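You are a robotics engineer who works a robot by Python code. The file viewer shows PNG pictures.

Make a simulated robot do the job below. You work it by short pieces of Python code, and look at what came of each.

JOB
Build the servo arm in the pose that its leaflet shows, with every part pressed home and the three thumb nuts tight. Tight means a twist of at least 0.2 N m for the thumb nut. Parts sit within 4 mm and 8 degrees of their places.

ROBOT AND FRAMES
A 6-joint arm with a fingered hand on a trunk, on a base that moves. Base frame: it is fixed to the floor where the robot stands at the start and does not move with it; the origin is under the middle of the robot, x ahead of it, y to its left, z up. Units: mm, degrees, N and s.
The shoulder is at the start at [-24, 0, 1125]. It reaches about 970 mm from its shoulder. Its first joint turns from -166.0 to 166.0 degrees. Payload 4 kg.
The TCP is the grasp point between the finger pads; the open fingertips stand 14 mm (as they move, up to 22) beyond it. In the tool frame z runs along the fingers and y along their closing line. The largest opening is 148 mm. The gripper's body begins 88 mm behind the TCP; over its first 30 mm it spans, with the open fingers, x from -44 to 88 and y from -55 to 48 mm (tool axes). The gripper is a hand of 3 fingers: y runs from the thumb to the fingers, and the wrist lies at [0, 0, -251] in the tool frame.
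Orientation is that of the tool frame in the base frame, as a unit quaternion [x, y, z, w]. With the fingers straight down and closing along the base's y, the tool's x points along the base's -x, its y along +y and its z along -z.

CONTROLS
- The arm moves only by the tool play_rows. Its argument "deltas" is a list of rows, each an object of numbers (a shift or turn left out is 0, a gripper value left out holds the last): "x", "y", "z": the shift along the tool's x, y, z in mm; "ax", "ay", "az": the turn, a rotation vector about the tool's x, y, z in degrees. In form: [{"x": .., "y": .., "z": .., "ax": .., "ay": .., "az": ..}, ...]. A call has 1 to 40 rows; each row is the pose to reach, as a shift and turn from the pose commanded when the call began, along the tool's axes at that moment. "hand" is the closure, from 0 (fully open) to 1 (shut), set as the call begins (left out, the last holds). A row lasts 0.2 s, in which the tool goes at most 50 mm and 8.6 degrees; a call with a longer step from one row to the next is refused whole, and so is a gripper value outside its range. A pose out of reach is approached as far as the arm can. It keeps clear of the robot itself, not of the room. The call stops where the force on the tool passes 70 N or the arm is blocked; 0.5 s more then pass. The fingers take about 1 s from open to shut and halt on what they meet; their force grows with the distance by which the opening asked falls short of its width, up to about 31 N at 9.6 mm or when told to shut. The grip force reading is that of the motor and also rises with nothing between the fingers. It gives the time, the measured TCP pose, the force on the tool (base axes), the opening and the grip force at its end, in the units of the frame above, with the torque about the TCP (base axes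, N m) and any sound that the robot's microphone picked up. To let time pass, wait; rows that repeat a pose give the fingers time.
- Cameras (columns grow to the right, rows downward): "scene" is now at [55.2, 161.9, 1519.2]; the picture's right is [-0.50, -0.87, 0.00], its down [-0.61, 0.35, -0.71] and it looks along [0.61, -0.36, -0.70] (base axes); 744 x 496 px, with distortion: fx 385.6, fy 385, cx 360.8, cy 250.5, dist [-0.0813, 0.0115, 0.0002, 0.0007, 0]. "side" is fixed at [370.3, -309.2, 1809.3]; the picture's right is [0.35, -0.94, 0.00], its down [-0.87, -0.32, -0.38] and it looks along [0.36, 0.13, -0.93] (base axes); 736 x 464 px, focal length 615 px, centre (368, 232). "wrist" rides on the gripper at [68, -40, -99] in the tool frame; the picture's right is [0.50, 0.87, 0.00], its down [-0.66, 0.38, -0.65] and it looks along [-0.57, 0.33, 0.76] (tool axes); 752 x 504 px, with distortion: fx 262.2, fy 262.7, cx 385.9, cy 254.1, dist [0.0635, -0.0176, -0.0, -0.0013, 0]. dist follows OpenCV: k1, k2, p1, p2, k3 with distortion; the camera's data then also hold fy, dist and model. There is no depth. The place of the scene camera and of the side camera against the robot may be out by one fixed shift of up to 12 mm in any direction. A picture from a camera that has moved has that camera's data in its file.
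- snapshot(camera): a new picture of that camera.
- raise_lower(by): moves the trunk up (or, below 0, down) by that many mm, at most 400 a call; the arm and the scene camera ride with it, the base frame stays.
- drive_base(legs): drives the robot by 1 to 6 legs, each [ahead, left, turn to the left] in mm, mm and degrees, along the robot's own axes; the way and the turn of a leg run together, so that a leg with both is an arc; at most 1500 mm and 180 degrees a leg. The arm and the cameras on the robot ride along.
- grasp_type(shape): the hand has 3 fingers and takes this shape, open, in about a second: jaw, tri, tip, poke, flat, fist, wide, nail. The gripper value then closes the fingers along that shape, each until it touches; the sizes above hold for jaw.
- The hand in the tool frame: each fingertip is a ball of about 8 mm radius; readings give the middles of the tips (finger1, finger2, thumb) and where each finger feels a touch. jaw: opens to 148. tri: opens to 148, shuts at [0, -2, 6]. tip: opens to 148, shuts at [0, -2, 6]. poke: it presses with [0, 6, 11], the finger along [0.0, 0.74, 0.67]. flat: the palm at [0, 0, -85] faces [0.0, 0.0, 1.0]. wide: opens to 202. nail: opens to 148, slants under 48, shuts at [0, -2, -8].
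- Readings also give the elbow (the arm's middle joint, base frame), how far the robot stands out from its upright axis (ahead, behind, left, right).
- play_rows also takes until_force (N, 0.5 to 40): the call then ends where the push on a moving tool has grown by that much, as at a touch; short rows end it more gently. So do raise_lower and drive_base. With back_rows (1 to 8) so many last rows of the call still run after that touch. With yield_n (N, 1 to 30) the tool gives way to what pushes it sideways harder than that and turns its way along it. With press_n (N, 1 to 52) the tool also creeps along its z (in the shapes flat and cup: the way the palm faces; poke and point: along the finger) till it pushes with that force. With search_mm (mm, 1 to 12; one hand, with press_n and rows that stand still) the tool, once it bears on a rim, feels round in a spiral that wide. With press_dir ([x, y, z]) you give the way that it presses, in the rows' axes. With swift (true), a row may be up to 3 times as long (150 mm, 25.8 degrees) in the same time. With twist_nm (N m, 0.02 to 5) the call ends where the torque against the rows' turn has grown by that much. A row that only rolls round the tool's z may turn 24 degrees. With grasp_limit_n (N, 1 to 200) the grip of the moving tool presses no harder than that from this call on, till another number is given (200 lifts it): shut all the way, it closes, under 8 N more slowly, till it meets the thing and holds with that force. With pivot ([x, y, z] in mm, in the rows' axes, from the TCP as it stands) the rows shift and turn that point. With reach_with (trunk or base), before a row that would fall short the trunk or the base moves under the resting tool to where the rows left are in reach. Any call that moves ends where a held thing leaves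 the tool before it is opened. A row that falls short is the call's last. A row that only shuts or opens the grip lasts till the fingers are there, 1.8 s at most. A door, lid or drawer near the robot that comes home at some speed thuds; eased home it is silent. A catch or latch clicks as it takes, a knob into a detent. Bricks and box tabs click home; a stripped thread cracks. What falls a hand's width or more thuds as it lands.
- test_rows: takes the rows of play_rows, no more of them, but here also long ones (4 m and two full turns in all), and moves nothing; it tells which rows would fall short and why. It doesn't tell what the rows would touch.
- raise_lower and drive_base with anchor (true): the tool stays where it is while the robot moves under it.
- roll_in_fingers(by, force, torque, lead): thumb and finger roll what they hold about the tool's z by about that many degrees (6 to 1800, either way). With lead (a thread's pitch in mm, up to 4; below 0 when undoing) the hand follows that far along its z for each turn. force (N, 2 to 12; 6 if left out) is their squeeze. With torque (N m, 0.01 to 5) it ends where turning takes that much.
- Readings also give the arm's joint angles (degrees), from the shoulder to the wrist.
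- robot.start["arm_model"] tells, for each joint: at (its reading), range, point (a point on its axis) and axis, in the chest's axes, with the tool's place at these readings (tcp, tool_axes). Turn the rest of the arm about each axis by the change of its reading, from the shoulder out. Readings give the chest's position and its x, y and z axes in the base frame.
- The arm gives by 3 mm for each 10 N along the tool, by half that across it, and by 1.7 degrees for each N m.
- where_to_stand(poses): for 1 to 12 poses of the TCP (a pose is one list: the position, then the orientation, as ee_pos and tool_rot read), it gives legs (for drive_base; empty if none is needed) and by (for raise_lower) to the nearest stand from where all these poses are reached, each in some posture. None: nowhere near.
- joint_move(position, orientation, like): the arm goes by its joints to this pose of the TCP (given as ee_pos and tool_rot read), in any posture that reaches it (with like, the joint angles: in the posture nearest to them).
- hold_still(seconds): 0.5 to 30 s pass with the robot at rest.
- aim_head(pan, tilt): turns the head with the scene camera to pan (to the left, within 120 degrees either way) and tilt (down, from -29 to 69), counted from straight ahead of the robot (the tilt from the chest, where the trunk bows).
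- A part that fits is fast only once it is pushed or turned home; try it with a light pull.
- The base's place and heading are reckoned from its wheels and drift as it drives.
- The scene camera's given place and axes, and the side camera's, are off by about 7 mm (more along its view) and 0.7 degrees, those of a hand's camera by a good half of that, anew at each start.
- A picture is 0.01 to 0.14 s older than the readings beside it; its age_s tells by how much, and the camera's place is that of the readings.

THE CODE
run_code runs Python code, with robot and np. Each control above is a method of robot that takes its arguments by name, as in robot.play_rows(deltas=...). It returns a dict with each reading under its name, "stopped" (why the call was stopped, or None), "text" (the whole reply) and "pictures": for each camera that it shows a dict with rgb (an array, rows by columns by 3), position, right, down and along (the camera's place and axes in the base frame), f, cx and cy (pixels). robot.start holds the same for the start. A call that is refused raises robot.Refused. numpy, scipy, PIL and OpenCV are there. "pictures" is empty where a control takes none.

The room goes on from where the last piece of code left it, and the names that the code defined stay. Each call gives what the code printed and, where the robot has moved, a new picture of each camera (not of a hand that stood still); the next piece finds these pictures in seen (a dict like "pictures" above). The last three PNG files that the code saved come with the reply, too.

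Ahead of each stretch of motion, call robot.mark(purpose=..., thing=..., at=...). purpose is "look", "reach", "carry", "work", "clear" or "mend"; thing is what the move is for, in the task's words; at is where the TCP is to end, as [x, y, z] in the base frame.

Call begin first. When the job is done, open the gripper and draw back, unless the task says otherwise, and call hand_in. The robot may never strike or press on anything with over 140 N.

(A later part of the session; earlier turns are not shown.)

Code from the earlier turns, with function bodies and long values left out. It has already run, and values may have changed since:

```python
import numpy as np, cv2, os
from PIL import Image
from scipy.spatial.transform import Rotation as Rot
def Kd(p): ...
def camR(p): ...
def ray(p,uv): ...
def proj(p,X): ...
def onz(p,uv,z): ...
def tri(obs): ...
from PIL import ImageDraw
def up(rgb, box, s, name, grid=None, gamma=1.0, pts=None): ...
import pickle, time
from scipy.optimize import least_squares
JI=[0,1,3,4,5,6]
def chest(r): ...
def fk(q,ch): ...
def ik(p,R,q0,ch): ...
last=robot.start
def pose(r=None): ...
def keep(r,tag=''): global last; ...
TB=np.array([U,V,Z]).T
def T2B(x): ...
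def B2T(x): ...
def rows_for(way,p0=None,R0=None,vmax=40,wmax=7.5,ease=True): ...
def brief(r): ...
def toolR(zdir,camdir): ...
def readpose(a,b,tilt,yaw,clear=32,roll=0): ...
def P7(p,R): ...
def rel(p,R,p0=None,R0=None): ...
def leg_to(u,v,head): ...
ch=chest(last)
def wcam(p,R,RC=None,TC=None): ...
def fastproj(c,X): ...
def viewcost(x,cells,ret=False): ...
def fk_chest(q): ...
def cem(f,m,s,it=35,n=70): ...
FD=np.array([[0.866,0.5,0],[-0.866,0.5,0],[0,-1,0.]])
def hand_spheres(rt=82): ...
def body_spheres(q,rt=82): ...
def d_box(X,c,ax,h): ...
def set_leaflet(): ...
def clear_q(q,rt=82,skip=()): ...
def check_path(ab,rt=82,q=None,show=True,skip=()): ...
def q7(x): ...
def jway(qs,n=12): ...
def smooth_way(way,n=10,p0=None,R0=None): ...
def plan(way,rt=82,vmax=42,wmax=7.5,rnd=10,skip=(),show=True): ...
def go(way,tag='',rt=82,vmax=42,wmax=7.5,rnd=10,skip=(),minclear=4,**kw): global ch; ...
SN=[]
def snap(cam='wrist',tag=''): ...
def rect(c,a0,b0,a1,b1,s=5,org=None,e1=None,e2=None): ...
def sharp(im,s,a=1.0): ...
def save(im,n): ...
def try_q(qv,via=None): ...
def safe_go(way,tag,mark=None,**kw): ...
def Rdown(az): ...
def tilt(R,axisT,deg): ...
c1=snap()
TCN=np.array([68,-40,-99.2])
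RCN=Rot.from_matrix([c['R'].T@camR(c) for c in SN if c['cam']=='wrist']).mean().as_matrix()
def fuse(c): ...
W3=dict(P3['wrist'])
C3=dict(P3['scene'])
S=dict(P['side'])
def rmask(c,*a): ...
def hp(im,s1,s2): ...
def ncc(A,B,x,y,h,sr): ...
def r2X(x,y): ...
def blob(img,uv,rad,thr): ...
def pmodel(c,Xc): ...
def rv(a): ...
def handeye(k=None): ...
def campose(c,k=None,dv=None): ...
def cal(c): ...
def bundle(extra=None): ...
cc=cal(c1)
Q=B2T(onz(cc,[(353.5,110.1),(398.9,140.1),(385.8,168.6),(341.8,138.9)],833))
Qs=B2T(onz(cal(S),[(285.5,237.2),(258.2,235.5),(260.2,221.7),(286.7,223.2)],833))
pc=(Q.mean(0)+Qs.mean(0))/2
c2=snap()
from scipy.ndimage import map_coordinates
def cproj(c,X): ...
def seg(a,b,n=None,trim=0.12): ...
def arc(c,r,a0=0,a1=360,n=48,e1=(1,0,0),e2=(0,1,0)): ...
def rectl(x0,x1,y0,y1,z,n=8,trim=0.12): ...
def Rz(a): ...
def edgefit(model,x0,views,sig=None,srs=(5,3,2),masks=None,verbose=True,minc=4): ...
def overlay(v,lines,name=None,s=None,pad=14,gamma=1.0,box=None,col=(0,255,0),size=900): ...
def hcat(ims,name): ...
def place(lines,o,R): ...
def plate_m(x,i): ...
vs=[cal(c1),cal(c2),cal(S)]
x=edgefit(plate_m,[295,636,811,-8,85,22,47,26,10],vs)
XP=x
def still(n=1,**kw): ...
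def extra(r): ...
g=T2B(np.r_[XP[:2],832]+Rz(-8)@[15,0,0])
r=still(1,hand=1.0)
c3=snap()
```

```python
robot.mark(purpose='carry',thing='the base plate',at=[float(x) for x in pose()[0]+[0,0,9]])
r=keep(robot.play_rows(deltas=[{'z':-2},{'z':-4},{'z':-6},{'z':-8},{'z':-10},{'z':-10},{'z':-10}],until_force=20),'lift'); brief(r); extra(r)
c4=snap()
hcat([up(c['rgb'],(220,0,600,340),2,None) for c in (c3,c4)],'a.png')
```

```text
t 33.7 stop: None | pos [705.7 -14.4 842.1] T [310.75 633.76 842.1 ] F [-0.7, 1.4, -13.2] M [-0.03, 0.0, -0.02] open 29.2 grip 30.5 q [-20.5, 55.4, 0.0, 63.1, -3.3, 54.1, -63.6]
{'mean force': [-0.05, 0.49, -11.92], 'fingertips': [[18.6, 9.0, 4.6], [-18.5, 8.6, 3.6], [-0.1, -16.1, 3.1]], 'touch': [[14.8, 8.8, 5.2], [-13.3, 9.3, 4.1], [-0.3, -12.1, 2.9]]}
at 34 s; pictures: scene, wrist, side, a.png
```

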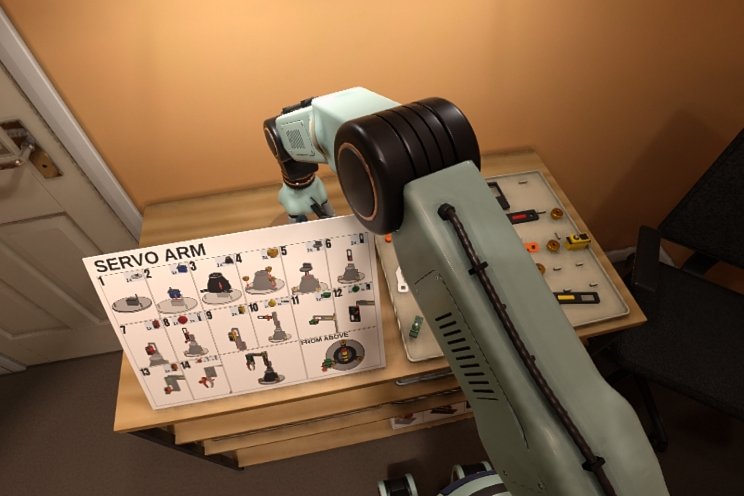

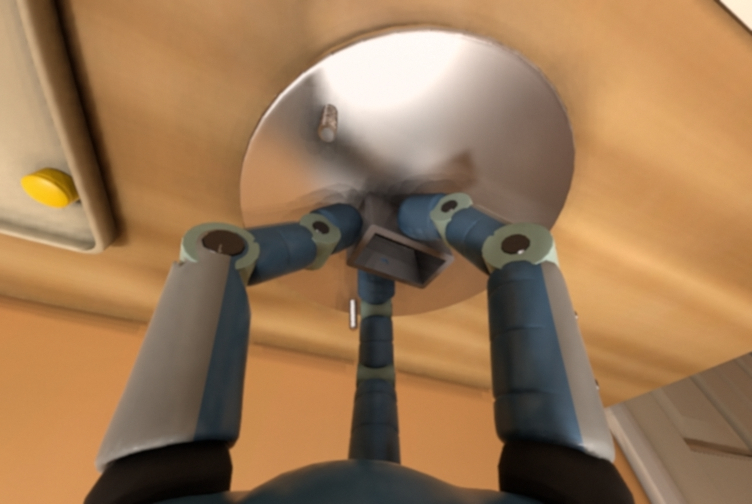

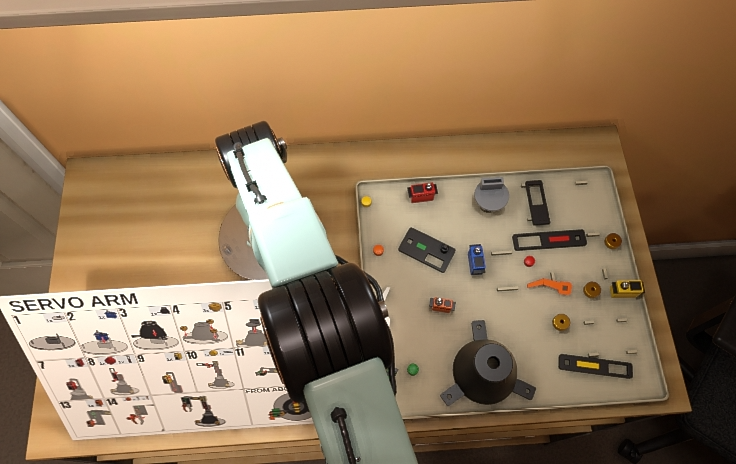

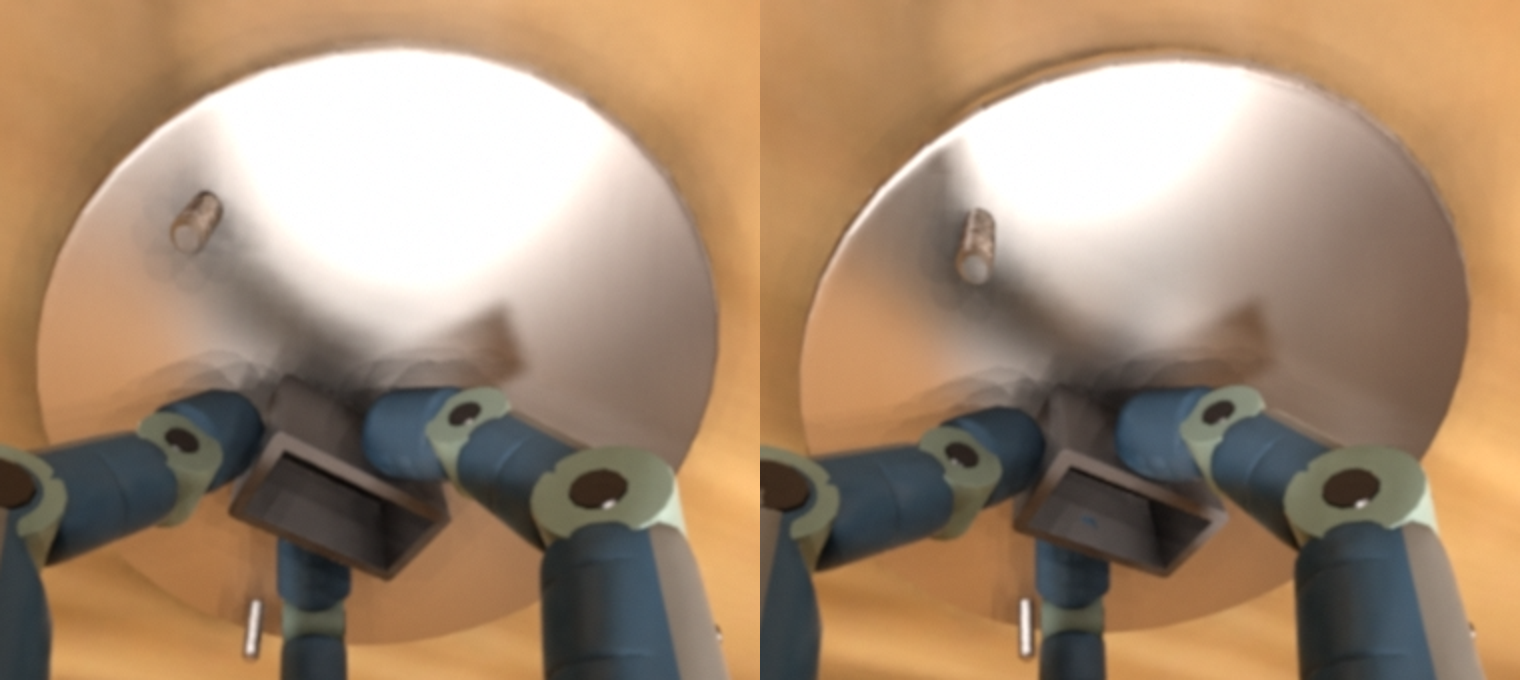

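```python
print('tray edge',B2T(onz(cal(c2),[(157,205),(140,100),(125,10)],806)),B2T(onz(cal(S),[(355.5,190),(366,350)],812)))
gT=np.array([350,634,0])+Rz(88)@[13,0,0]
p0,R0=pose(); b0=B2T(p0)
way=[(T2B([b0[0]+4,b0[1],847]),Rdown(270)),(T2B([gT[0]-2,gT[1],847]),Rdown(354)),(T2B([gT[0],gT[1],840]),Rdown(358))]
r=safe_go(way,'turn',('carry','the base plate'),rt=22,wmax=6,vmax=12,rnd=2,minclear=5); extra(r)
c5=snap()
p1,R1=pose()
rows=[{'z':z} for z in (3,6,8,10)]
r=keep(robot.play_rows(deltas=rows,until_force=13),'set'); brief(r); extra(r)
```

```text
tray edge [[450.97 721.61 806.  ]
 [449.58 647.68 806.  ]
 [449.12 606.92 806.  ]] [[452.68 710.57 812.  ]
 [449.45 419.72 812.  ]]
rows 17 ikerr 0.0 maxdq 6.2 qend [ -17.   56.    0.   61.   -3.   55. -163.] {'leaflet': (64, 23, 0), 'table': (25, 9, 16), 'wall': (127, 19, 16), 'cone': (245, 19, 5)}
t 37.6 stop: None | pos [733.7 -44.3 840.3] T [349.67 646.53 840.3 ] F [0.6, 2.5, -12.1] M [0.06, -0.09, -0.13] open 26.4 grip 30.7 q [-16.8, 56.2, 0.0, 61.3, -2.6, 55.5, -162.7]
   err [-0.78 -0.46  0.3 ] [-0.22  0.29 -0.62]
{'fingertips': [[18.2, 9.6, 5.5], [-16.8, 9.3, 5.0], [0.5, -16.5, 3.8]], 'touch': [[14.2, 10.3, 5.8], [-12.9, 10.5, 5.3], [0.2, -11.2, 4.5]]}
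t 38.7 stop: None | pos [736.  -45.6 832.1] T [351.82 648.07 832.1 ] F [2.2, 1.5, -6.5] M [-0.01, 0.08, -0.01] open 26.4 grip 30.6 q [-16.8, 57.2, 0.0, 60.8, -2.6, 55.1, -163.1]
{'fingertips': [[18.2, 9.6, 5.5], [-16.8, 9.3, 5.0], [0.5, -16.5, 3.8]], 'touch': [[13.9, 10.1, 4.6], [-13.4, 8.8, 4.9], [-0.2, -10.4, 4.4]]}
at 39 s; pictures: scene, wrist, side
```

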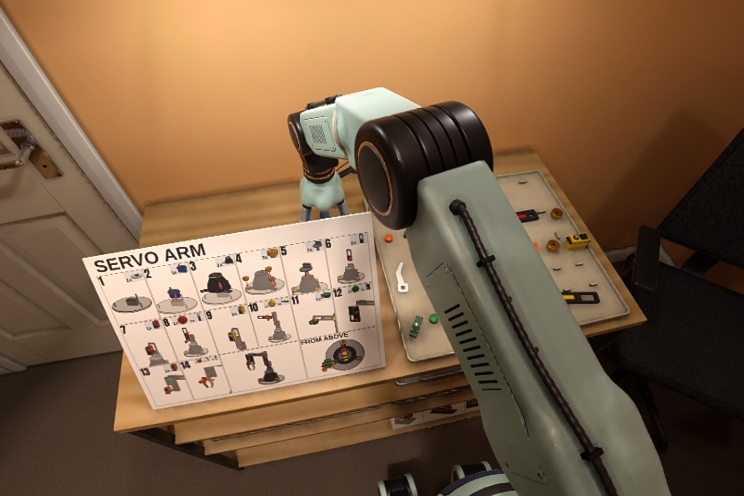

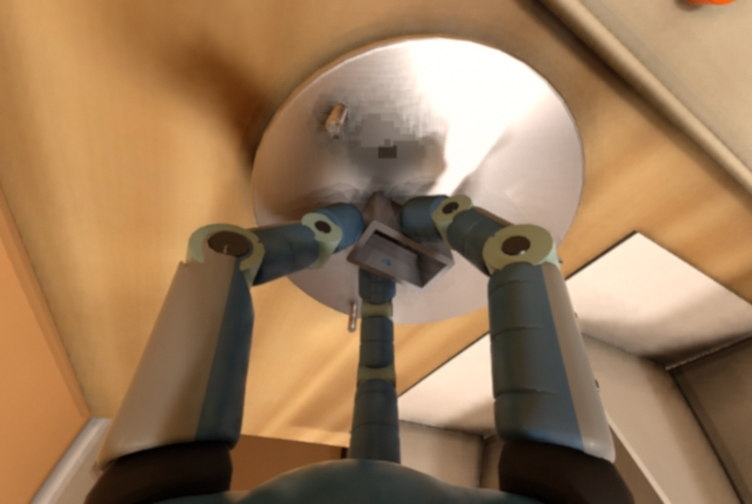

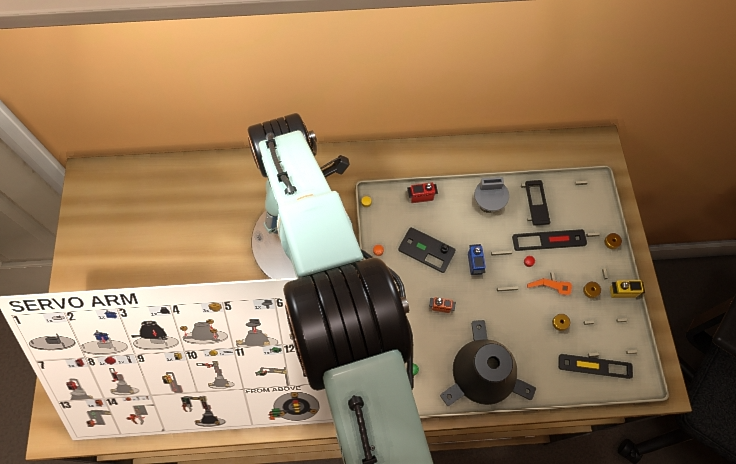

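```python
r=keep(robot.play_rows(deltas=[{'z':2},{'z':4}],until_force=7),'set2'); brief(r)
p0,R0=pose(); b0=B2T(p0)
robot.mark(purpose='clear',thing='the base plate',at=[float(x) for x in T2B([b0[0],b0[1],885])])
r=still(2,hand=0.55); brief(r)
safe_go([(T2B([b0[0],b0[1]-4,885]),Rdown(356))],'plate4',rt=45,minclear=5)
c6=snap()
way=[(T2B([450,610,945]),Rdown(325)),(T2B([640,565,925]),Rdown(275))]
safe_go(way,'blue1',('reach','the blue servo'),rt=45,minclear=10)
c7=snap(); s7=snap('side')
up(c7['rgb'],(140,0,620,330),3,'a.png',grid=20); up(c6['rgb'],(220,0,752,330),2.6,'b.png',grid=20)
```

```text
t 39.9 stop: stopped in row 2: the force on the tool changed by as much as was asked; the commanded pose now lies on the row's line, as far along as the tool got | pos [735.6 -45.7 832.1] T [351.74 647.67 832.1 ] F [1.7, 1.0, -9.2] M [-0.01, 0.0, -0.01] open 26.8 grip 30.8 q [-16.8, 57.3, 0.0, 60.5, -2.5, 55.5, -163.2]
t 42.3 stop: None | pos [733.8 -45.7 834.2] T [350.98 646.03 834.2 ] F [0.7, -0.3, 0.6] M [-0.02, 0.0, -0.01] open 66.8 grip 0.1 q [-16.9, 57.1, 0.0, 61.0, -2.8, 54.8, -163.0]
rows 2 ikerr 0.0 maxdq 2.9 qend [ -17.   52.    0.   63.   -3.   58. -161.] {'leaflet': (80, 23, 0), 'table': (45, 14, 0), 'wall': (121, 12, 0), 'cone': (257, 2, 0)}
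t 43.2 stop: None | pos [732.6 -48.1 884.2] T [352.65 643.93 884.2 ] F [-0.3, -0.1, 0.6] M [-0.01, 0.01, 0.01] open 66.8 grip 0.1 q [-16.9, 51.8, 0.0, 63.0, -2.4, 57.8, -161.5]
   err [ 0.91  0.27 -0.8 ] [ 0.25 -0.04  0.08]
rows 12 ikerr 0.0 maxdq 5.4 qend [  11.   36.    0.   87.    2.   50. -110.] {'leaflet': (102, 23, 0), 'table': (78, 4, 0), 'wall': (127, 12, 0), 'cone': (98, 4, 11)}
t 46.1 stop: None | pos [ 781.3 -340.5  923.8] T [638.31 564.74 923.8 ] F [0.2, 0.9, 0.4] M [-0.01, 0.02, -0.02] open 66.8 grip 0.1 q [10.4, 36.4, 0.0, 86.4, 1.9, 49.9, -109.8]
   err [-1.69 -0.26 -1.2 ] [-0.03  0.11 -0.29]
at 46 s; pictures: scene, wrist, side, a.png, b.png
```

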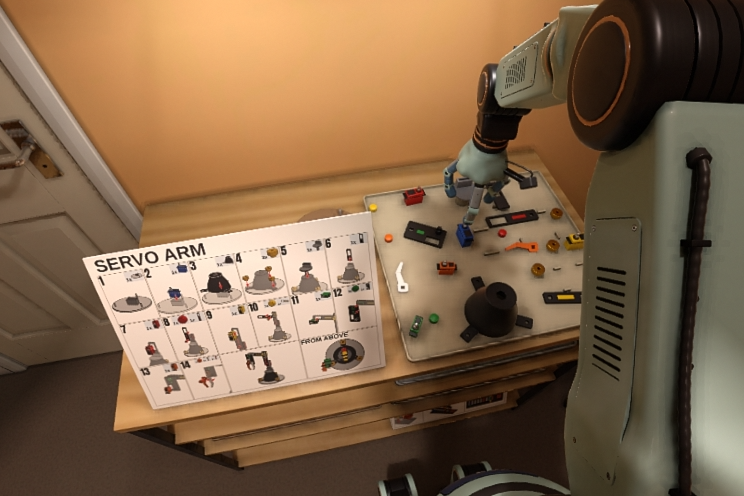

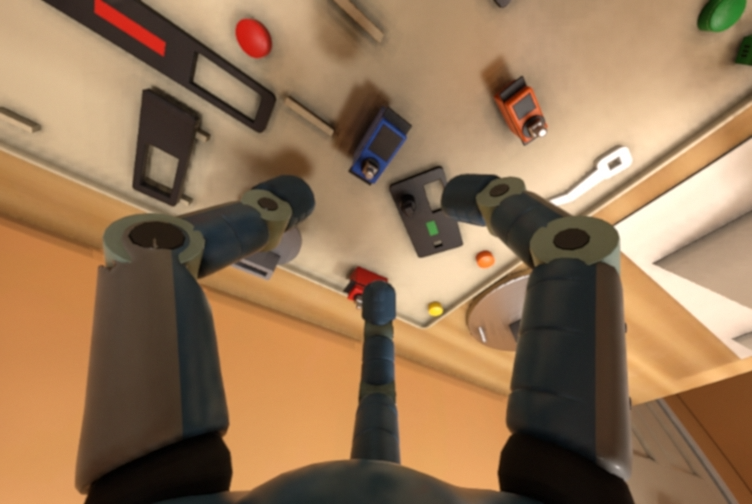

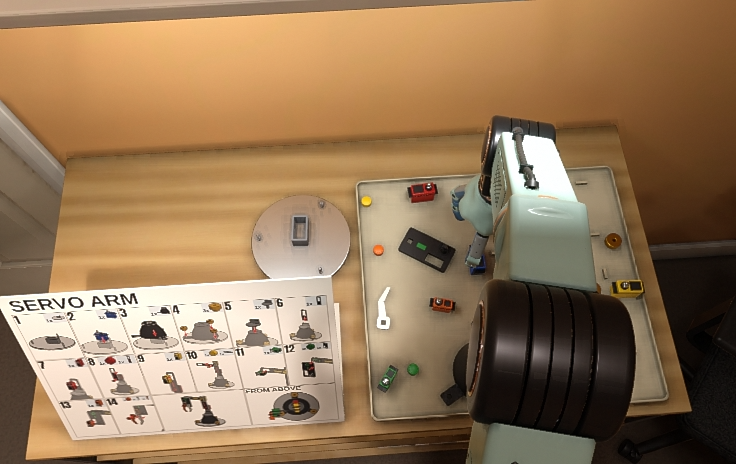

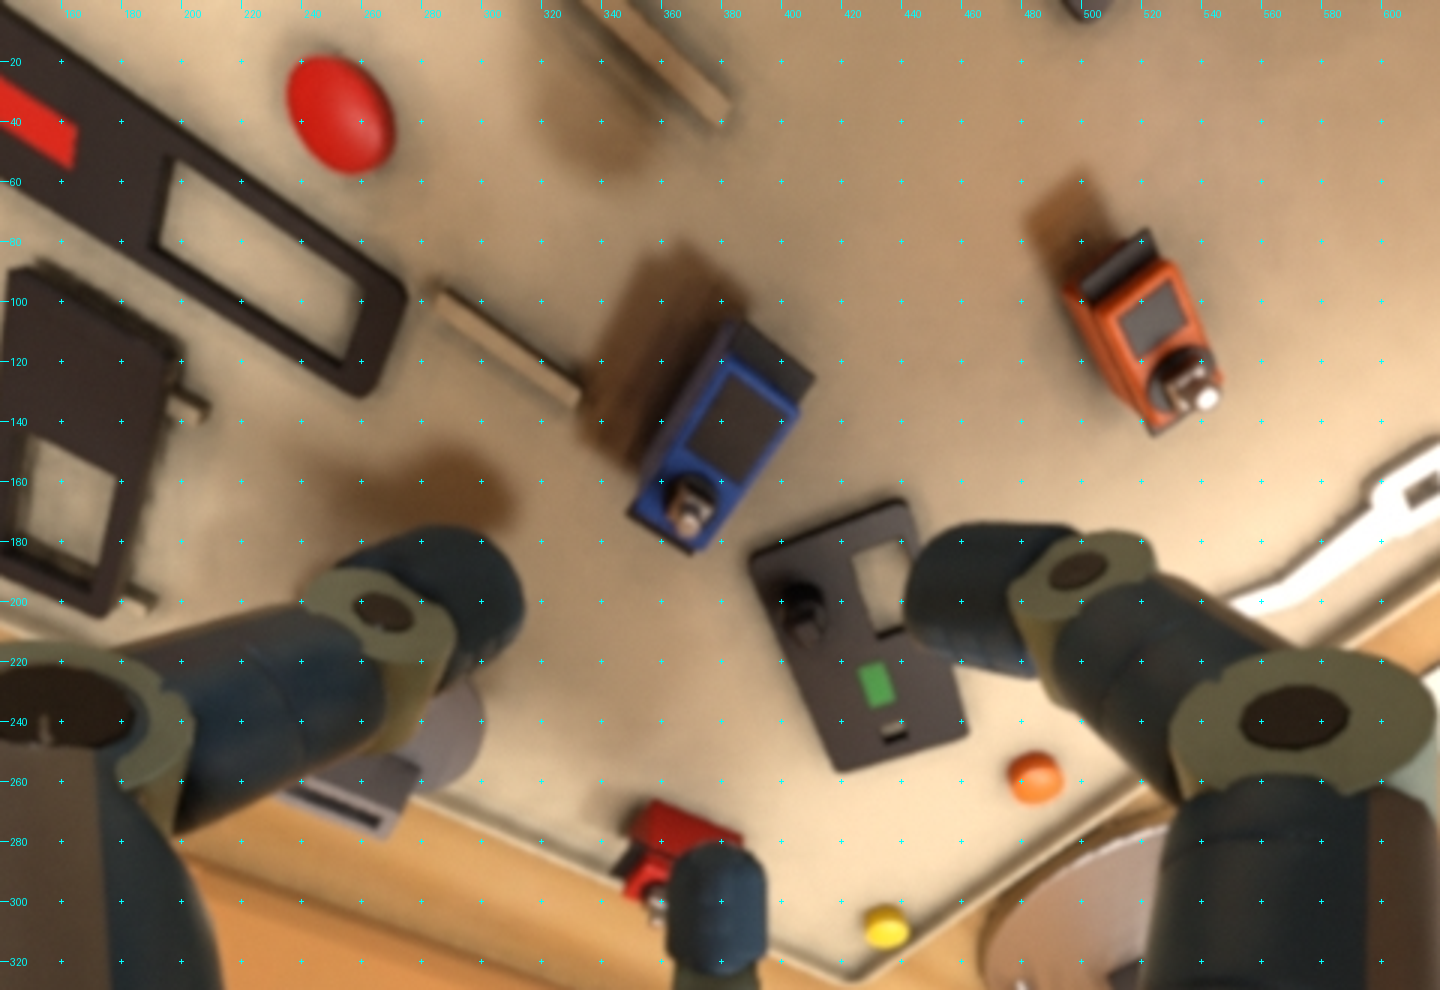

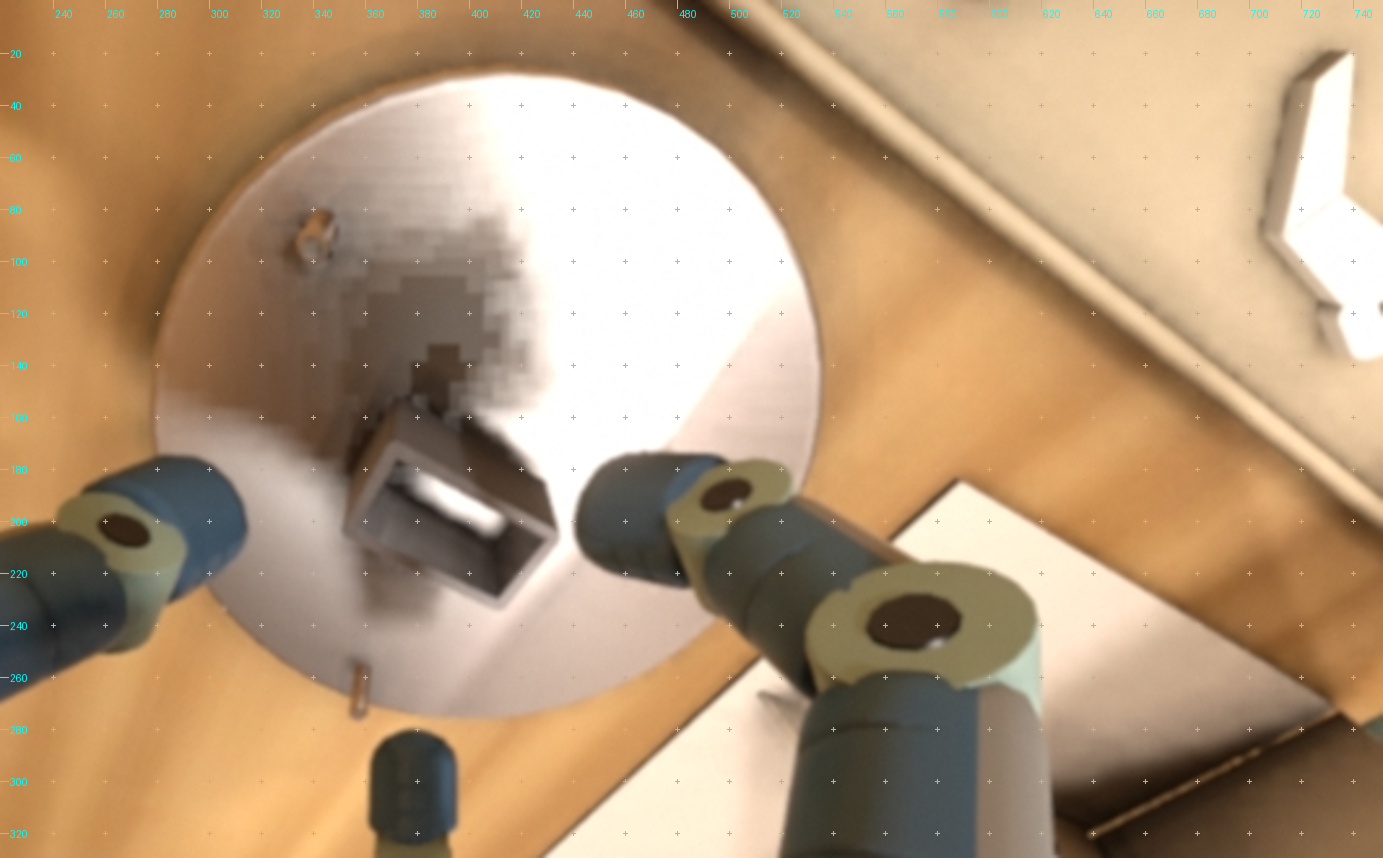

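```python
def fingermask(c,pad=5):
    """rough mask of the picture: 0 on the fingers (by their tip readings)"""
    t,R=handeye(); cam=dict(c); cam.update(position=t,right=R[:,0],down=R[:,1],along=R[:,2])
    m=np.full(c['rgb'].shape[:2],255,np.uint8)
    for d,tp in zip(FD,np.array(c['tips'],float)):
        rt=np.hypot(*tp[:2]); kn=np.interp(rt,[8,21,40,52,82],[52,56,63,66,65])
        chain=[np.r_[d[:2]*40,-85],np.r_[d[:2]*kn,-38],tp]
        for a,b in zip(chain[:-1],chain[1:]):
            for s in np.linspace(0,1,14):
                X=a+(b-a)*s; Xc=(X-t)@R
                if Xc[2]>15:
                    uv=cproj(cam,X)[0]; cv2.circle(m,(int(uv[0]),int(uv[1])),int(262*11.5*np.linalg.norm(Xc)/Xc[2]**2+pad),0,-1)
    return m
def plate_m2(x,i):
    u,v,z,yaw,rad,h,L_,W_,off=x
    ls=[arc((0,0,0),rad,n=90)]+rectl(off-L_/2,off+L_/2,-W_/2,W_/2,h,12)+rectl(off-L_/2+3,off+L_/2-3,-W_/2+3,W_/2-3,h,12)
    return place(ls,T2B([u,v,z]),TB@Rz(yaw))
v6,v7,vs7=cal(c6),cal(c7),cal(s7)
xp=edgefit(plate_m2,[350,630,812,88,86,24,47,27,10],[v6,vs7],sig=[9,9,9,9,1,3,1,1,1],masks=[fingermask(c6),None],srs=(4,2,1.5))
v3=cal(c3)
x3=edgefit(plate_m2,np.r_[XP[:4],xp[4:]],[v3],sig=[9,9,9,9,.1,.1,.1,.1,.1],masks=[fingermask(c3)],srs=(4,2,1.5))
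o=T2B(x3[:3]);Rp=TB@Rz(x3[3])
print('pocket end mid in tool',c3['Rf'].T@(o+Rp@[x3[8]+x3[6]/2,0,14]-c3['pf']),'centre',c3['Rf'].T@(o+Rp@[0,0,14]-c3['pf']))
hcat([overlay(v6,plate_m2(xp,0)[1:],size=640),overlay(v3,plate_m2(x3,0)[1:],size=640)],'a.png')
hcat([up(c7['rgb'],(335,95,425,195),8,None,grid=10,gamma=.6),up(S['rgb'],(460,235,495,280),16,None,grid=10,gamma=.7)],'b.png')
```

```text
fit [350.55 624.57 811.17  86.42  86.92  26.5   49.75  27.33  13.67] 
  +- [0.1  0.09 0.23 0.29 0.11 0.23 0.17 0.12 0.12] rms px 0.46 n [(138, 186), (130, 186)]
fit [295.81 635.43 810.91  -7.42  86.93  26.47  49.71  27.37  13.76] 
  +- [0.07 0.1  0.15 0.36 0.1  0.09 0.1  0.09 0.08] rms px 0.36 n [(85, 186)]
pocket end mid in tool [ -0.48 -22.44   6.88] centre [-0.37 16.17  6.96]
at 46 s; pictures: a.png, b.png
```

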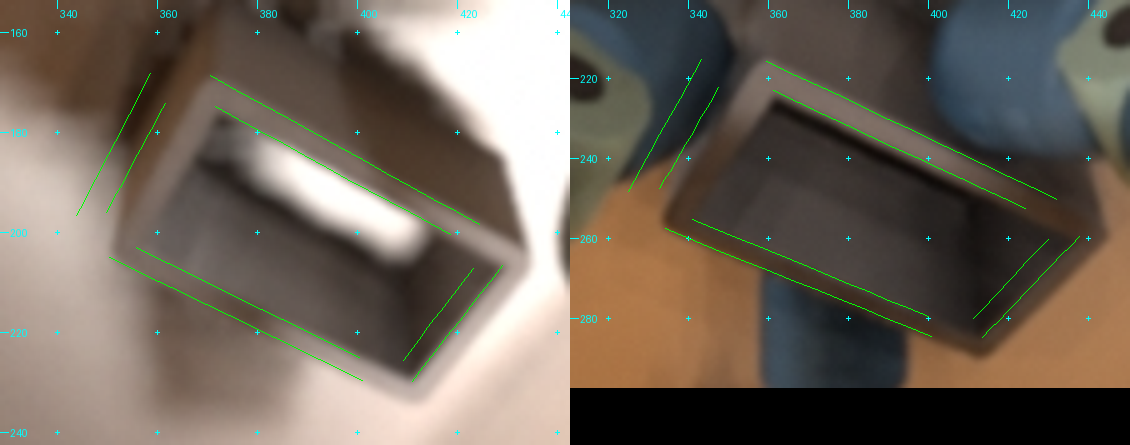

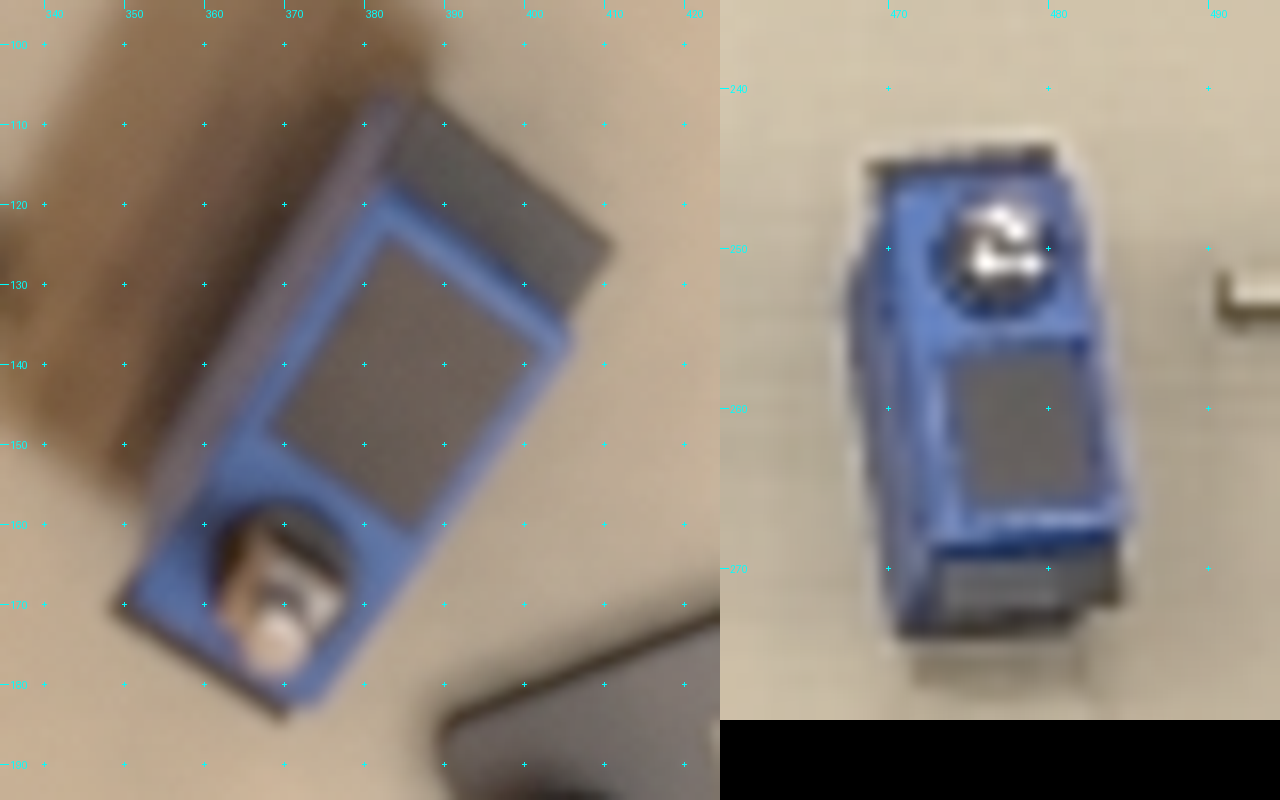

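```python
lib='''
import scipy.sparse as sp
def Box(x0,x1,y0,y1,z0,z1,m,R=None,o=None): return dict(t='b',lo=np.array([x0,y0,z0],float),hi=np.array([x1,y1,z1],float),m=m,R=np.eye(3) if R is None else R,o=np.zeros(3) if o is None else np.array(o,float))
def Cyl(x,y,r,z0,z1,m,r1=None,R=None,o=None):
    R=np.eye(3) if R is None else R; o=np.zeros(3) if o is None else np.array(o,float); r1=r if r1 is None else r1; q=max(r,r1)
    return dict(t='c',r=r,r1=r1,lo=np.array([-q,-q,z0],float),hi=np.array([q,q,z1],float),m=m,R=R,o=o+R@np.array([x,y,0.]))
def Frame(x0,x1,y0,y1,a0,a1,b0,b1,z0,z1,m):
    return [Box(x0,a0,y0,y1,z0,z1,m),Box(a1,x1,y0,y1,z0,z1,m),Box(a0,a1,y0,b0,z0,z1,m),Box(a0,a1,b1,y1,z0,z1,m)]
def put(prims,o,R):
    out=[]
    for p in prims:
        q=dict(p); q['R']=R@p['R']; q['o']=o+R@p['o']; out.append(q)
    return out
_CN=np.array([[i,j,k] for i in (0,1) for j in (0,1) for k in (0,1)],float)
def corners(p): return p['o']+(p['lo']+_CN*(p['hi']-p['lo']))@p['R'].T
class View:
    def __init__(s,v,prims,mask=None,pad=9,ss=3,box=None):
        s.v=v; s.ss=ss; H,W_=v['rgb'].shape[:2]
        uv=cproj(v,np.concatenate([corners(p) for p in prims]))
        b=box or (uv[:,0].min()-pad,uv[:,1].min()-pad,uv[:,0].max()+pad,uv[:,1].max()+pad)
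        s.b=b=[int(max(0,b[0])),int(max(0,b[1])),int(min(W_,b[2])),int(min(H,b[3]))]
        s.w,s.h=b[2]-b[0],b[3]-b[1]
        if s.w*s.h>25000: s.ss=ss=2
        X,Y=np.meshgrid(b[0]-.5+(np.arange(s.w*ss)+.5)/ss,b[1]-.5+(np.arange(s.h*ss)+.5)/ss)
        j=np.random.default_rng(1).uniform(-.5,.5,(2,)+X.shape)/ss
        s.d=ray(v,np.c_[(X+j[0]).ravel(),(Y+j[1]).ravel()]).astype(np.float32).reshape(s.h*ss,s.w*ss,3)
        s.I=v['rgb'][b[1]:b[3],b[0]:b[2]].astype(np.float32)
        s.m=np.ones((s.h,s.w),bool) if mask is None else mask[b[1]:b[3],b[0]:b[2]]>0
        s.sig={'wrist':0.95,'side':0.45,'scene':0.6}[v['cam']]; s.keys={}
    def render(s,prims):
        D=np.full(s.d.shape[:2],1e9,np.float32); L=np.zeros(s.d.shape[:2],np.int16); ss=s.ss
        for p in prims:
            Cn=corners(p)
            if ((Cn-s.v['position'])@s.v['along']).min()>20:
                uv=cproj(s.v,Cn); x0,y0=np.maximum(((uv.min(0)-s.b[:2]-2)*ss).astype(int),0); x1,y1=((uv.max(0)-s.b[:2]+3)*ss).astype(int)
                if x1<=x0 or y1<=y0: continue
            else: x0=y0=0;x1=y1=10**5
            d=s.d[y0:y1,x0:x1]@p['R'].astype(np.float32); o=((s.v['position']-p['o'])@p['R']).astype(np.float32)
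            if d.size==0: continue
            d[d==0]=1e-9; lo,hi=p['lo'].astype(np.float32),p['hi'].astype(np.float32)
            base=s.keys.setdefault(p['m'],1+10*len(s.keys))
            if p['t']=='b':
                t1=(lo-o)/d;t2=(hi-o)/d; tn=np.minimum(t1,t2); tf=np.maximum(t1,t2)
                t=np.maximum(np.maximum(tn[...,0],tn[...,1]),tn[...,2]); hit=(t<np.minimum(np.minimum(tf[...,0],tf[...,1]),tf[...,2]))&(t>0)
                f=np.where(t==tn[...,2],2,np.where(t==tn[...,1],1,0))
            else:
                k=(p['r1']-p['r'])/(hi[2]-lo[2]); ro=p['r']+k*(o[2]-lo[2])
                A=d[...,0]**2+d[...,1]**2-(k*d[...,2])**2; B=o[0]*d[...,0]+o[1]*d[...,1]-k*ro*d[...,2]; Cc=o[0]**2+o[1]**2-ro**2
                disc=B*B-A*Cc; ts=(-B-np.sqrt(np.maximum(disc,0)))/np.where(A==0,1e-9,A); zs=o[2]+ts*d[...,2]
                hs=(disc>0)&(zs>lo[2])&(zs<hi[2])&(ts>0)
                zc,rc=(hi[2],p['r1']) if o[2]>hi[2] else (lo[2],p['r']); tc=(zc-o[2])/d[...,2]
                hc=((o[0]+tc*d[...,0])**2+(o[1]+tc*d[...,1])**2<rc*rc)&(tc>0)&((o[2]>hi[2])|(o[2]<lo[2]))
                t=np.where(hc,tc,ts); hit=hc|hs; f=np.where(hc,2,3)
            Dv=D[y0:y1,x0:x1]; hit&=t<Dv; Dv[hit]=t[hit]; L[y0:y1,x0:x1][hit]=(base+f)[hit]
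        return L
    def down(s,a): return cv2.GaussianBlur(cv2.resize(a,(s.w,s.h),interpolation=cv2.INTER_AREA),(0,0),s.sg)
def rfit(model,x0,views,sig,step=None,masks=None,it=(2.5,1.5,0,0,0),show=None,boxes=None,gamma=.7,size=620,verbose=True,sp_=14):
    """model(x,i)-> primitives in the base frame for view i; sig 0 = fixed"""
    x0=np.array(x0,float);x=x0.copy(); sig=np.array(sig,float); fr=np.where(sig>0)[0]
    step=np.full(len(x),0.25) if step is None else np.array(step,float)
    Vs=[View(v,model(x,i),None if masks is None else masks[i],box=None if boxes is None else boxes[i]) for i,v in enumerate(views)]
    for ex in it:
        Hs=np.diag(1/sig[fr]**2); g=(x0-x)[fr]/sig[fr]**2; rm=[]
        for i,s in enumerate(Vs):
            s.sg=np.hypot(s.sig,ex); I=cv2.GaussianBlur(s.I,(0,0),ex) if ex else s.I
            L=s.render(model(x,i)); labs=np.unique(L)
            e=np.zeros(L.shape,np.float32); e[1:]+=L[1:]!=L[:-1]; e[:,1:]+=L[:,1:]!=L[:,:-1]
            band=cv2.resize(e,(s.w,s.h),interpolation=cv2.INTER_AREA)>0; k=int(2*(2.5+1.5*ex))|1
            band=(cv2.dilate(band.astype(np.uint8),np.ones((k,k),np.uint8))>0)&s.m
            yy,xx=np.nonzero(band); n=len(yy)
            if n<20: continue
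            gx,gy=xx/sp_,yy/sp_; ix,iy=gx.astype(int),gy.astype(int); fx,fy=gx-ix,gy-iy; nx,ny=s.w//sp_+2,s.h//sp_+2; nb=nx*ny+1
            rows=[];cols=[];vals=[]
            for a,l in enumerate(labs):
                w=s.down((L==l).astype(np.float32))[yy,xx]; q=np.nonzero(w>2e-3)[0]
                for dx,dy,ww in ((0,0,(1-fx)*(1-fy)),(1,0,fx*(1-fy)),(0,1,(1-fx)*fy),(1,1,fx*fy)):
                    rows.append(q);cols.append(a*nb+1+(iy[q]+dy)*nx+ix[q]+dx);vals.append((w*ww)[q])
                rows.append(q);cols.append(np.full(len(q),a*nb));vals.append(w[q])
            A=sp.csr_matrix((np.concatenate(vals),(np.concatenate(rows),np.concatenate(cols))),shape=(n,len(labs)*nb))
            lam=np.full(A.shape[1],1.0); lam[::nb]=1e-3
            if labs[0]==0: lam[1:nb]=0.1
            Y=I[yy,xx]; wt=np.ones(n)
            from scipy.sparse.linalg import splu
            for _ in range(2):
                Aw=sp.diags(wt)@A; lu=splu((A.T@Aw+sp.diags(lam)).tocsc()); co=lu.solve(np.asarray(Aw.T@Y,float)); res=Y-A@co
                w0=wt; rr=np.sqrt((res**2).mean(1)); wt=1/(1+(rr/max(5,2*np.median(rr)))**2)
            wt=w0
            lut=np.zeros(max(L.max(),10*len(s.keys)+10)+1,int); lut[labs]=np.arange(len(labs))
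            G=co.reshape(len(labs),nb,3); Gf=G[:,1:]+G[:,:1]
            def colour(l,py,px):
                a=lut[np.minimum(l,len(lut)-1)]; gx=px/s.ss/sp_;gy=py/s.ss/sp_; ix=gx.astype(int);iy=gy.astype(int); fx=(gx-ix)[:,None];fy=(gy-iy)[:,None]; b=iy*nx+ix
                return (Gf[a,b]*(1-fx)+Gf[a,b+1]*fx)*(1-fy)+(Gf[a,b+nx]*(1-fx)+Gf[a,b+nx+1]*fx)*fy
            J=np.zeros((len(fr),n,3))
            for a,j in enumerate(fr):
                h=step[j]*(1+ex/2)*(3 if s.v['cam']!='wrist' else 1); xa=x.copy();xa[j]+=h;xb=x.copy();xb[j]-=h
                La,Lb=s.render(model(xa,i)),s.render(model(xb,i)); py,px=np.nonzero(La!=Lb)
                if len(py)==0: continue
                dI=np.zeros(L.shape+(3,),np.float32); dI[py,px]=colour(La[py,px],py,px)-colour(Lb[py,px],py,px)
                J[a]=s.down(dI)[yy,xx]/(2*h)
            Jm=J.transpose(1,0,2).reshape(n,-1); Jp=(Jm-A@lu.solve(np.asarray(Aw.T@Jm))).reshape(n,len(fr),3)
            v2=max(4,np.sum(wt*(res**2).mean(1))/wt.sum())*25*(1+ex)
            Hs=Hs+np.einsum('nak,nbk,n->ab',Jp,J.transpose(1,0,2),wt,optimize=True)/v2; g=g+np.einsum('nak,nk,n->a',J.transpose(1,0,2),res,wt,optimize=True)/v2; rm.append(round(float(np.sqrt((res**2).mean())),1))
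        dx=np.linalg.solve((Hs+Hs.T)/2,g); x[fr]+=dx*(1.0 if ex else 1.15)
    sd=np.zeros(len(x)); sd[fr]=np.sqrt(np.abs(np.diag(np.linalg.inv(Hs))))
    if verbose: print('fit',x,'\\n   +-',sd,'res',rm,'last step',np.abs(dx).max().round(2))
    if show: hcat([draw(s,model(x,i),gamma,size) for i,s in enumerate(Vs)],show)
    return x
def draw(s,prims,gamma=.7,size=620):
    if isinstance(s,dict): s=View(s,prims,pad=16)
    k=max(1,int(size/max(s.w,s.h))); b=s.b
    t=object.__new__(View); t.__dict__.update(s.__dict__); t.ss=k
    X,Y=np.meshgrid(b[0]-.5+(np.arange(s.w*k)+.5)/k,b[1]-.5+(np.arange(s.h*k)+.5)/k)
    t.d=ray(s.v,np.c_[X.ravel(),Y.ravel()]).astype(np.float32).reshape(s.h*k,s.w*k,3); L=t.render(prims)
    e=np.zeros(L.shape,bool); e[1:]|=L[1:]!=L[:-1]; e[:,1:]|=L[:,1:]!=L[:,:-1]
    a=np.array(up(s.v['rgb'],b,k,None,gamma=gamma,grid=20)); a[e]=(a[e]*.3+np.array([0,178,0])).astype(np.uint8)
    return Image.fromarray(a)
'''
open('lib1.py','w').write(lib); exec(lib)
def plateP(rad=86,h=24,L_=46.8,W_=26.8,off=10,wl=3,sr=72,sh=22,th=7):
    return [Cyl(0,0,rad,-th,0,'pl')]+Frame(off-L_/2,off+L_/2,-W_/2,W_/2,off-L_/2+wl,off+L_/2-wl,-W_/2+wl,W_/2-wl,0,h,'pk')+[Cyl(sr*np.cos(np.radians(a)),sr*np.sin(np.radians(a)),2.8,0,sh,'st%d'%a) for a in (90,210,330)]
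def pm(x,i):
    q=x[:3] if i<3 else x[3:6]
    return put(plateP(*x[7:]),T2B([q[0],q[1],x[6]]),TB@Rz(q[2]))
t0=time.time()
vv=[cal(c2),cal(S),cal(c1),v6,vs7]
xx=rfit(pm,[296,635,-8,350.5,624.5,86.5,811.5,86,24,46.8,26.8,10,3,72,22,7],vv,[3,3,3,3,3,3,3,2,3,2,2,2,1,2,3,0],masks=[fingermask(c2),None,fingermask(c1),fingermask(c6),None],it=(1.2,0.6,0,0))
print(time.time()-t0)
hcat([draw(vv[0],pm(xx,0),size=700),draw(vv[3],pm(xx,3),size=700)],'a.png')
```

```text
fit [296.09 634.99  -8.   351.28 623.82  85.59 810.71  86.38  27.11  46.8   26.76  10.12   3.36  71.9   23.19   7.  ] 
   +- [0.02 0.03 0.04 0.03 0.04 0.09 0.06 0.03 0.09 0.08 0.06 0.04 0.04 0.05 0.25 0.  ] res [7.2, 17.1, 8.5, 11.1, 16.5] last step 0.44
22.600355625152588
at 46 s; pictures: a.png
```

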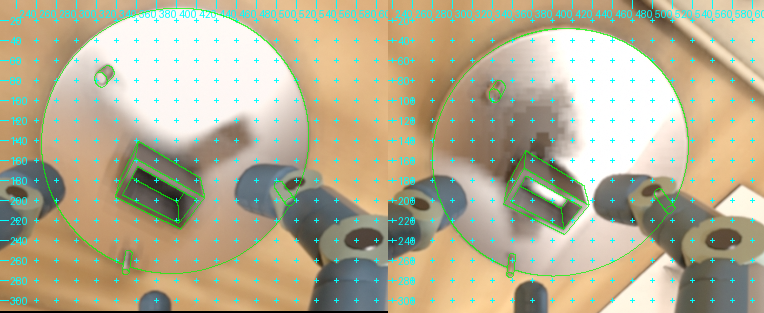

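```python
PL=xx[7:].copy(); ZP=xx[6]; PLATE=np.array([xx[3],xx[4],ZP,xx[5]])
def pm1(x,i): return put(plateP(*PL),T2B(x[:3]),TB@Rz(x[3]))
x3=rfit(pm1,[296,635,ZP,-8],[v3],[3,3,3,3],masks=[fingermask(c3)],it=(1.2,.5,0,0))
o=T2B(x3[:3]);Rp=TB@Rz(x3[3]); Rt=c3['Rf']
print('pocket end mid in tool',Rt.T@(o+Rp@[PL[4]+PL[2]/2,0,15]-c3['pf']),'at the fingers',Rt.T@(o+Rp@[7,0,15]-c3['pf']),' touch: x 0.4, y -16.1')
def servoP(L=40,W=20,H=37,Lt=54,zt=28,tt=2.5,sx=10,br=6.5,bh=3,sq=8,sh=6,pr=2.6,ph=5,l0=-18,l1=1,lw=16):
    return [Box(-L/2,L/2,-W/2,W/2,0,H,'body'),Box(-Lt/2,Lt/2,-W/2+.02,W/2-.02,zt,zt+tt,'tab'),Box(l0,l1,-lw/2,lw/2,H,H+.2,'lab'),Cyl(sx,0,br,H,H+bh,'boss'),Box(sx-sq/2,sx+sq/2,-sq/2,sq/2,H+bh,H+bh+sh,'sq'),Cyl(sx,0,pr,H+bh+sh,H+bh+sh+ph,'pin')]
vS,vC,vW3=cal(S),cal(C3),cal(W3)
Q=B2T(onz(v7,[(381,117.5),(406.5,137),(373.5,183.5),(352,168)],843)); print(Q,Q.mean(0)); print(B2T(tri([(v7,(367.5,175)),(vS,(477,248)),(vC,(464.5,224)),(vW3,(406.3,313))])[0]))
def sm(x,i): return put(servoP(*x[4:]),T2B(x[:3]),TB@Rz(x[3]))
x0=np.r_[Q.mean(0)[:2],806.5,96, 40,20,37,54,28,2.5,10,6.5,3,8,6,2.6,5,-18,1,16]
xb=rfit(sm,x0,[v7,vS,vC,vW3],[3,3,2,5, 2,1,3,2,3,1,1,1,1,1,2,.5,2,1,1,1],masks=[fingermask(c7),None,None,None],it=(1.2,.6,0,0,0),show='a.png',size=420)
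```

```text
fit [296.05 634.77 811.51  -8.26] 
   +- [0.02 0.02 0.05 0.07] res [10.1] last step 0.15
pocket end mid in tool [  0.64 -17.68   5.29] at the fingers [0.33 8.85 5.34]  touch: x 0.4, y -16.1
[[657.91 535.35 843.  ]
 [637.91 535.17 843.  ]
 [637.95 574.42 843.  ]
 [656.69 573.43 843.  ]] [647.62 554.59 843.  ]
[646.6  567.58 849.96]
fit [647.29 555.06 806.05  91.08  39.61  19.09  36.35  51.3   27.2    1.8   10.26   6.98   2.7    8.28   4.84   2.54   6.21 -17.59   1.09  15.56] 
   +- [0.04 0.06 0.29 0.11 0.13 0.09 0.33 0.22 0.49 0.49 0.11 0.11 0.37 0.15 0.37 0.08 0.27 0.16 0.12 0.15] res [5.6, 14.1, 12.4, 16.4] last step 0.54
at 46 s; pictures: a.png
```

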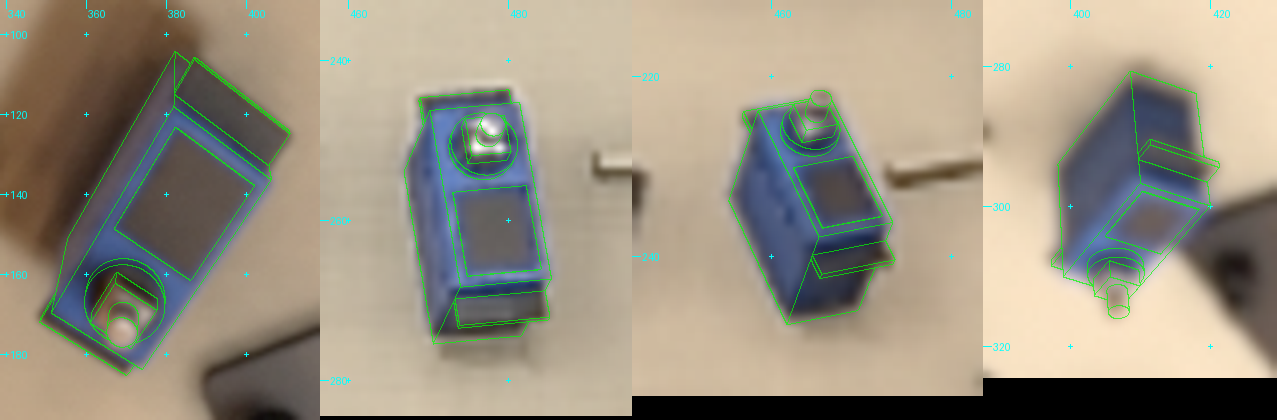

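```python
# keep my own reckoning of the commanded pose, since single readings carry about 0.6 mm of noise
def best(r=None):
    r=r or last; p,R=pose(r); p2,R2,_=fk(r['joint angles'],chest(r))
    return (p+p2+T2B([.4,0,0]))/2,Rot.from_matrix([R,R2]).mean().as_matrix()
CMD=[(best()[0]+c7['position']-c7['Rf']@TCN+best()[0])/3,best()[1]]
def row2pose(row,p0,R0):
    g=lambda k:row.get(k,0.)
    return p0+R0@np.array([g('x'),g('y'),g('z')]),R0@rv([g('ax'),g('ay'),g('az')])
def play(rows,tag='',free=True,quiet=False,**kw):
    global ch
    r=keep(robot.play_rows(deltas=rows,**kw),tag); ch=chest(r)
    p,R=row2pose(rows[-1],*CMD); pm_,Rm=best(r)
    if r['stopped'] or 'press_n' in kw or 'yield_n' in kw:
        f=np.array(r.get('mean force',r['wrist_force']),float); ft=Rm.T@f
        CMD[0]=pm_-Rm@(ft*[.15,.15,.3]); CMD[1]=Rm
    else:
        g=0.3 if free else 0.0
        CMD[0]=p+g*(pm_-p); CMD[1]=rv(g*np.degrees(Rot.from_matrix(Rm@R.T).as_rotvec()))@R
    if not quiet:
        print('[%s] t=%.1f'%(tag,r['time_s']),'T',B2T(pm_),'dev',B2T(pm_-p),'F(T)',B2T(r['wrist_force']).round(1),'M(T)',B2T(r['torque']),'open',r['opening'],'grip',r['grip_force'],'q',np.round(r['joint angles']).astype(int)[JI])
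        if r['stopped']: print('   STOP:',r['stopped'])
        if 'mean force' in r: print('   meanF(T)',B2T(r['mean force']))
        for k in r:
            if 'sound' in k or 'hear' in k: print('   SOUND',r[k])
        for l in r['text'].split('\n'):
            if (':' not in l or l.split(':')[0] not in r) and not l.startswith('stopped'): print('   >',l)
    return r
def mv(way,tag='',mark=None,rt=45,vmax=42,wmax=7.5,rnd=10,skip=(),minclear=4,free=True,test=True,hold=0,ease=True,**kw):
    if isinstance(way,tuple): way=[way]
    w=smooth_way(way,rnd,*CMD) if len(way)>1 and rnd else way
    rows,ab=rows_for(w,CMD[0],CMD[1],vmax=vmax,wmax=wmax,ease=ease); rows+=[rows[-1]]*hold
    qs,e,out=check_path(ab,rt,skip=skip,show=False)
    bad={k:v for k,v in out.items() if v[0]<minclear}
    if e>1.5 or bad: raise RuntimeError('held back: ik %.1f %s q %s'%(e,bad,np.round(qs[-1])))
    if test and len(rows)>5:
        t=robot.test_rows(deltas=rows)['text']
        if not t.startswith('every'): raise RuntimeError(t)
    if mark: robot.mark(purpose=mark[0],thing=mark[1],at=[float(x) for x in way[-1][0]])
    return play(rows,tag,free,**kw)
def grip(h,n=1,tag='grip',**kw):
    r=play([{'x':0.}]*n,tag,free=False,hand=h,**kw); print('   tips',r['fingertips'],'touch',r.get('touch')); return r
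def snap(cam='wrist',tag=''):
    r=robot.snapshot(camera=cam); c=dict(r['pictures'][cam]); c['cam']=cam; c['tag']=tag or last.get('tag','')
    c['p'],c['R']=pose(last); c['tips']=last.get('fingertips'); c['id']=len(SN); SN.append(c)
    if cam=='wrist':
        pb,Rb=best(); Rc=camR(c)@RCN.T; c['Rf']=Rot.from_matrix([Rb,Rc]).mean().as_matrix(); c['pf']=(2*pb+c['position']-c['Rf']@TCN)/3
    return c
def TP(u,v,z): return T2B([u,v,z])
Rg=Rdown(271.1); g=TP(647.3,555.1,842.7)+Rg@[0,5.4,0]
mv([(g+[0,0,30],Rg),(g,Rg)],'blue2',('reach','the blue servo'),hand=0.62,rt=36,vmax=28)
c8=snap()
grip(1.0)
mv((CMD[0]+[0,0,45],CMD[1]),'blue3',('carry','the blue servo'),rt=22,vmax=22); print(last['fingertips'],last.get('touch'))
c9=snap()
hcat([up(c['rgb'],(290,130,480,300),4,None,gamma=.7) for c in (c8,c9)],'a.png')
```

```text
[blue2] t=47.2 T [643.76 554.97 842.1 ] dev [ 1.86 -0.02 -0.6 ] F(T) [ 0.2 -0.3 -0.2] M(T) [ 0.01 -0.    0.02] open 55.0 grip 0.0 q [  11   43   89    2   40 -107]
[grip] t=48.7 T [643.8  555.4  842.83] dev [1.34 0.41 0.31] F(T) [ 0.5 -0.2 -0.2] M(T) [0.   0.01 0.  ] open 25.9 grip 30.8 q [  11   43   89    2   40 -107]
   meanF(T) [ 0.04 -0.23  0.18]
   tips [[6.8, 8.3, 1.7], [-5.2, 8.5, -0.1], [0.2, -21.2, 5.2]] touch [[5.1, 5.5, 4.1], [-2.3, 4.9, 2.4], [-0.6, -15.6, 5.3]]
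[blue3] t=49.8 T [642.82 554.62 887.53] dev [ 0.36 -0.37  0.01] F(T) [-0.1  0.4  0.2] M(T) [ 0.03 -0.01  0.  ] open 25.3 grip 21.9 q [  11   38   89    2   45 -107]
[[6.8, 8.3, 1.7], [-3.6, 9.5, 1.2], [0.2, -21.2, 5.2]] [[5.7, 5.8, 5.2], [-2.9, 5.5, 3.9], [0.1, -16.0, 4.6]]
at 50 s; pictures: scene, wrist, side, a.png
```

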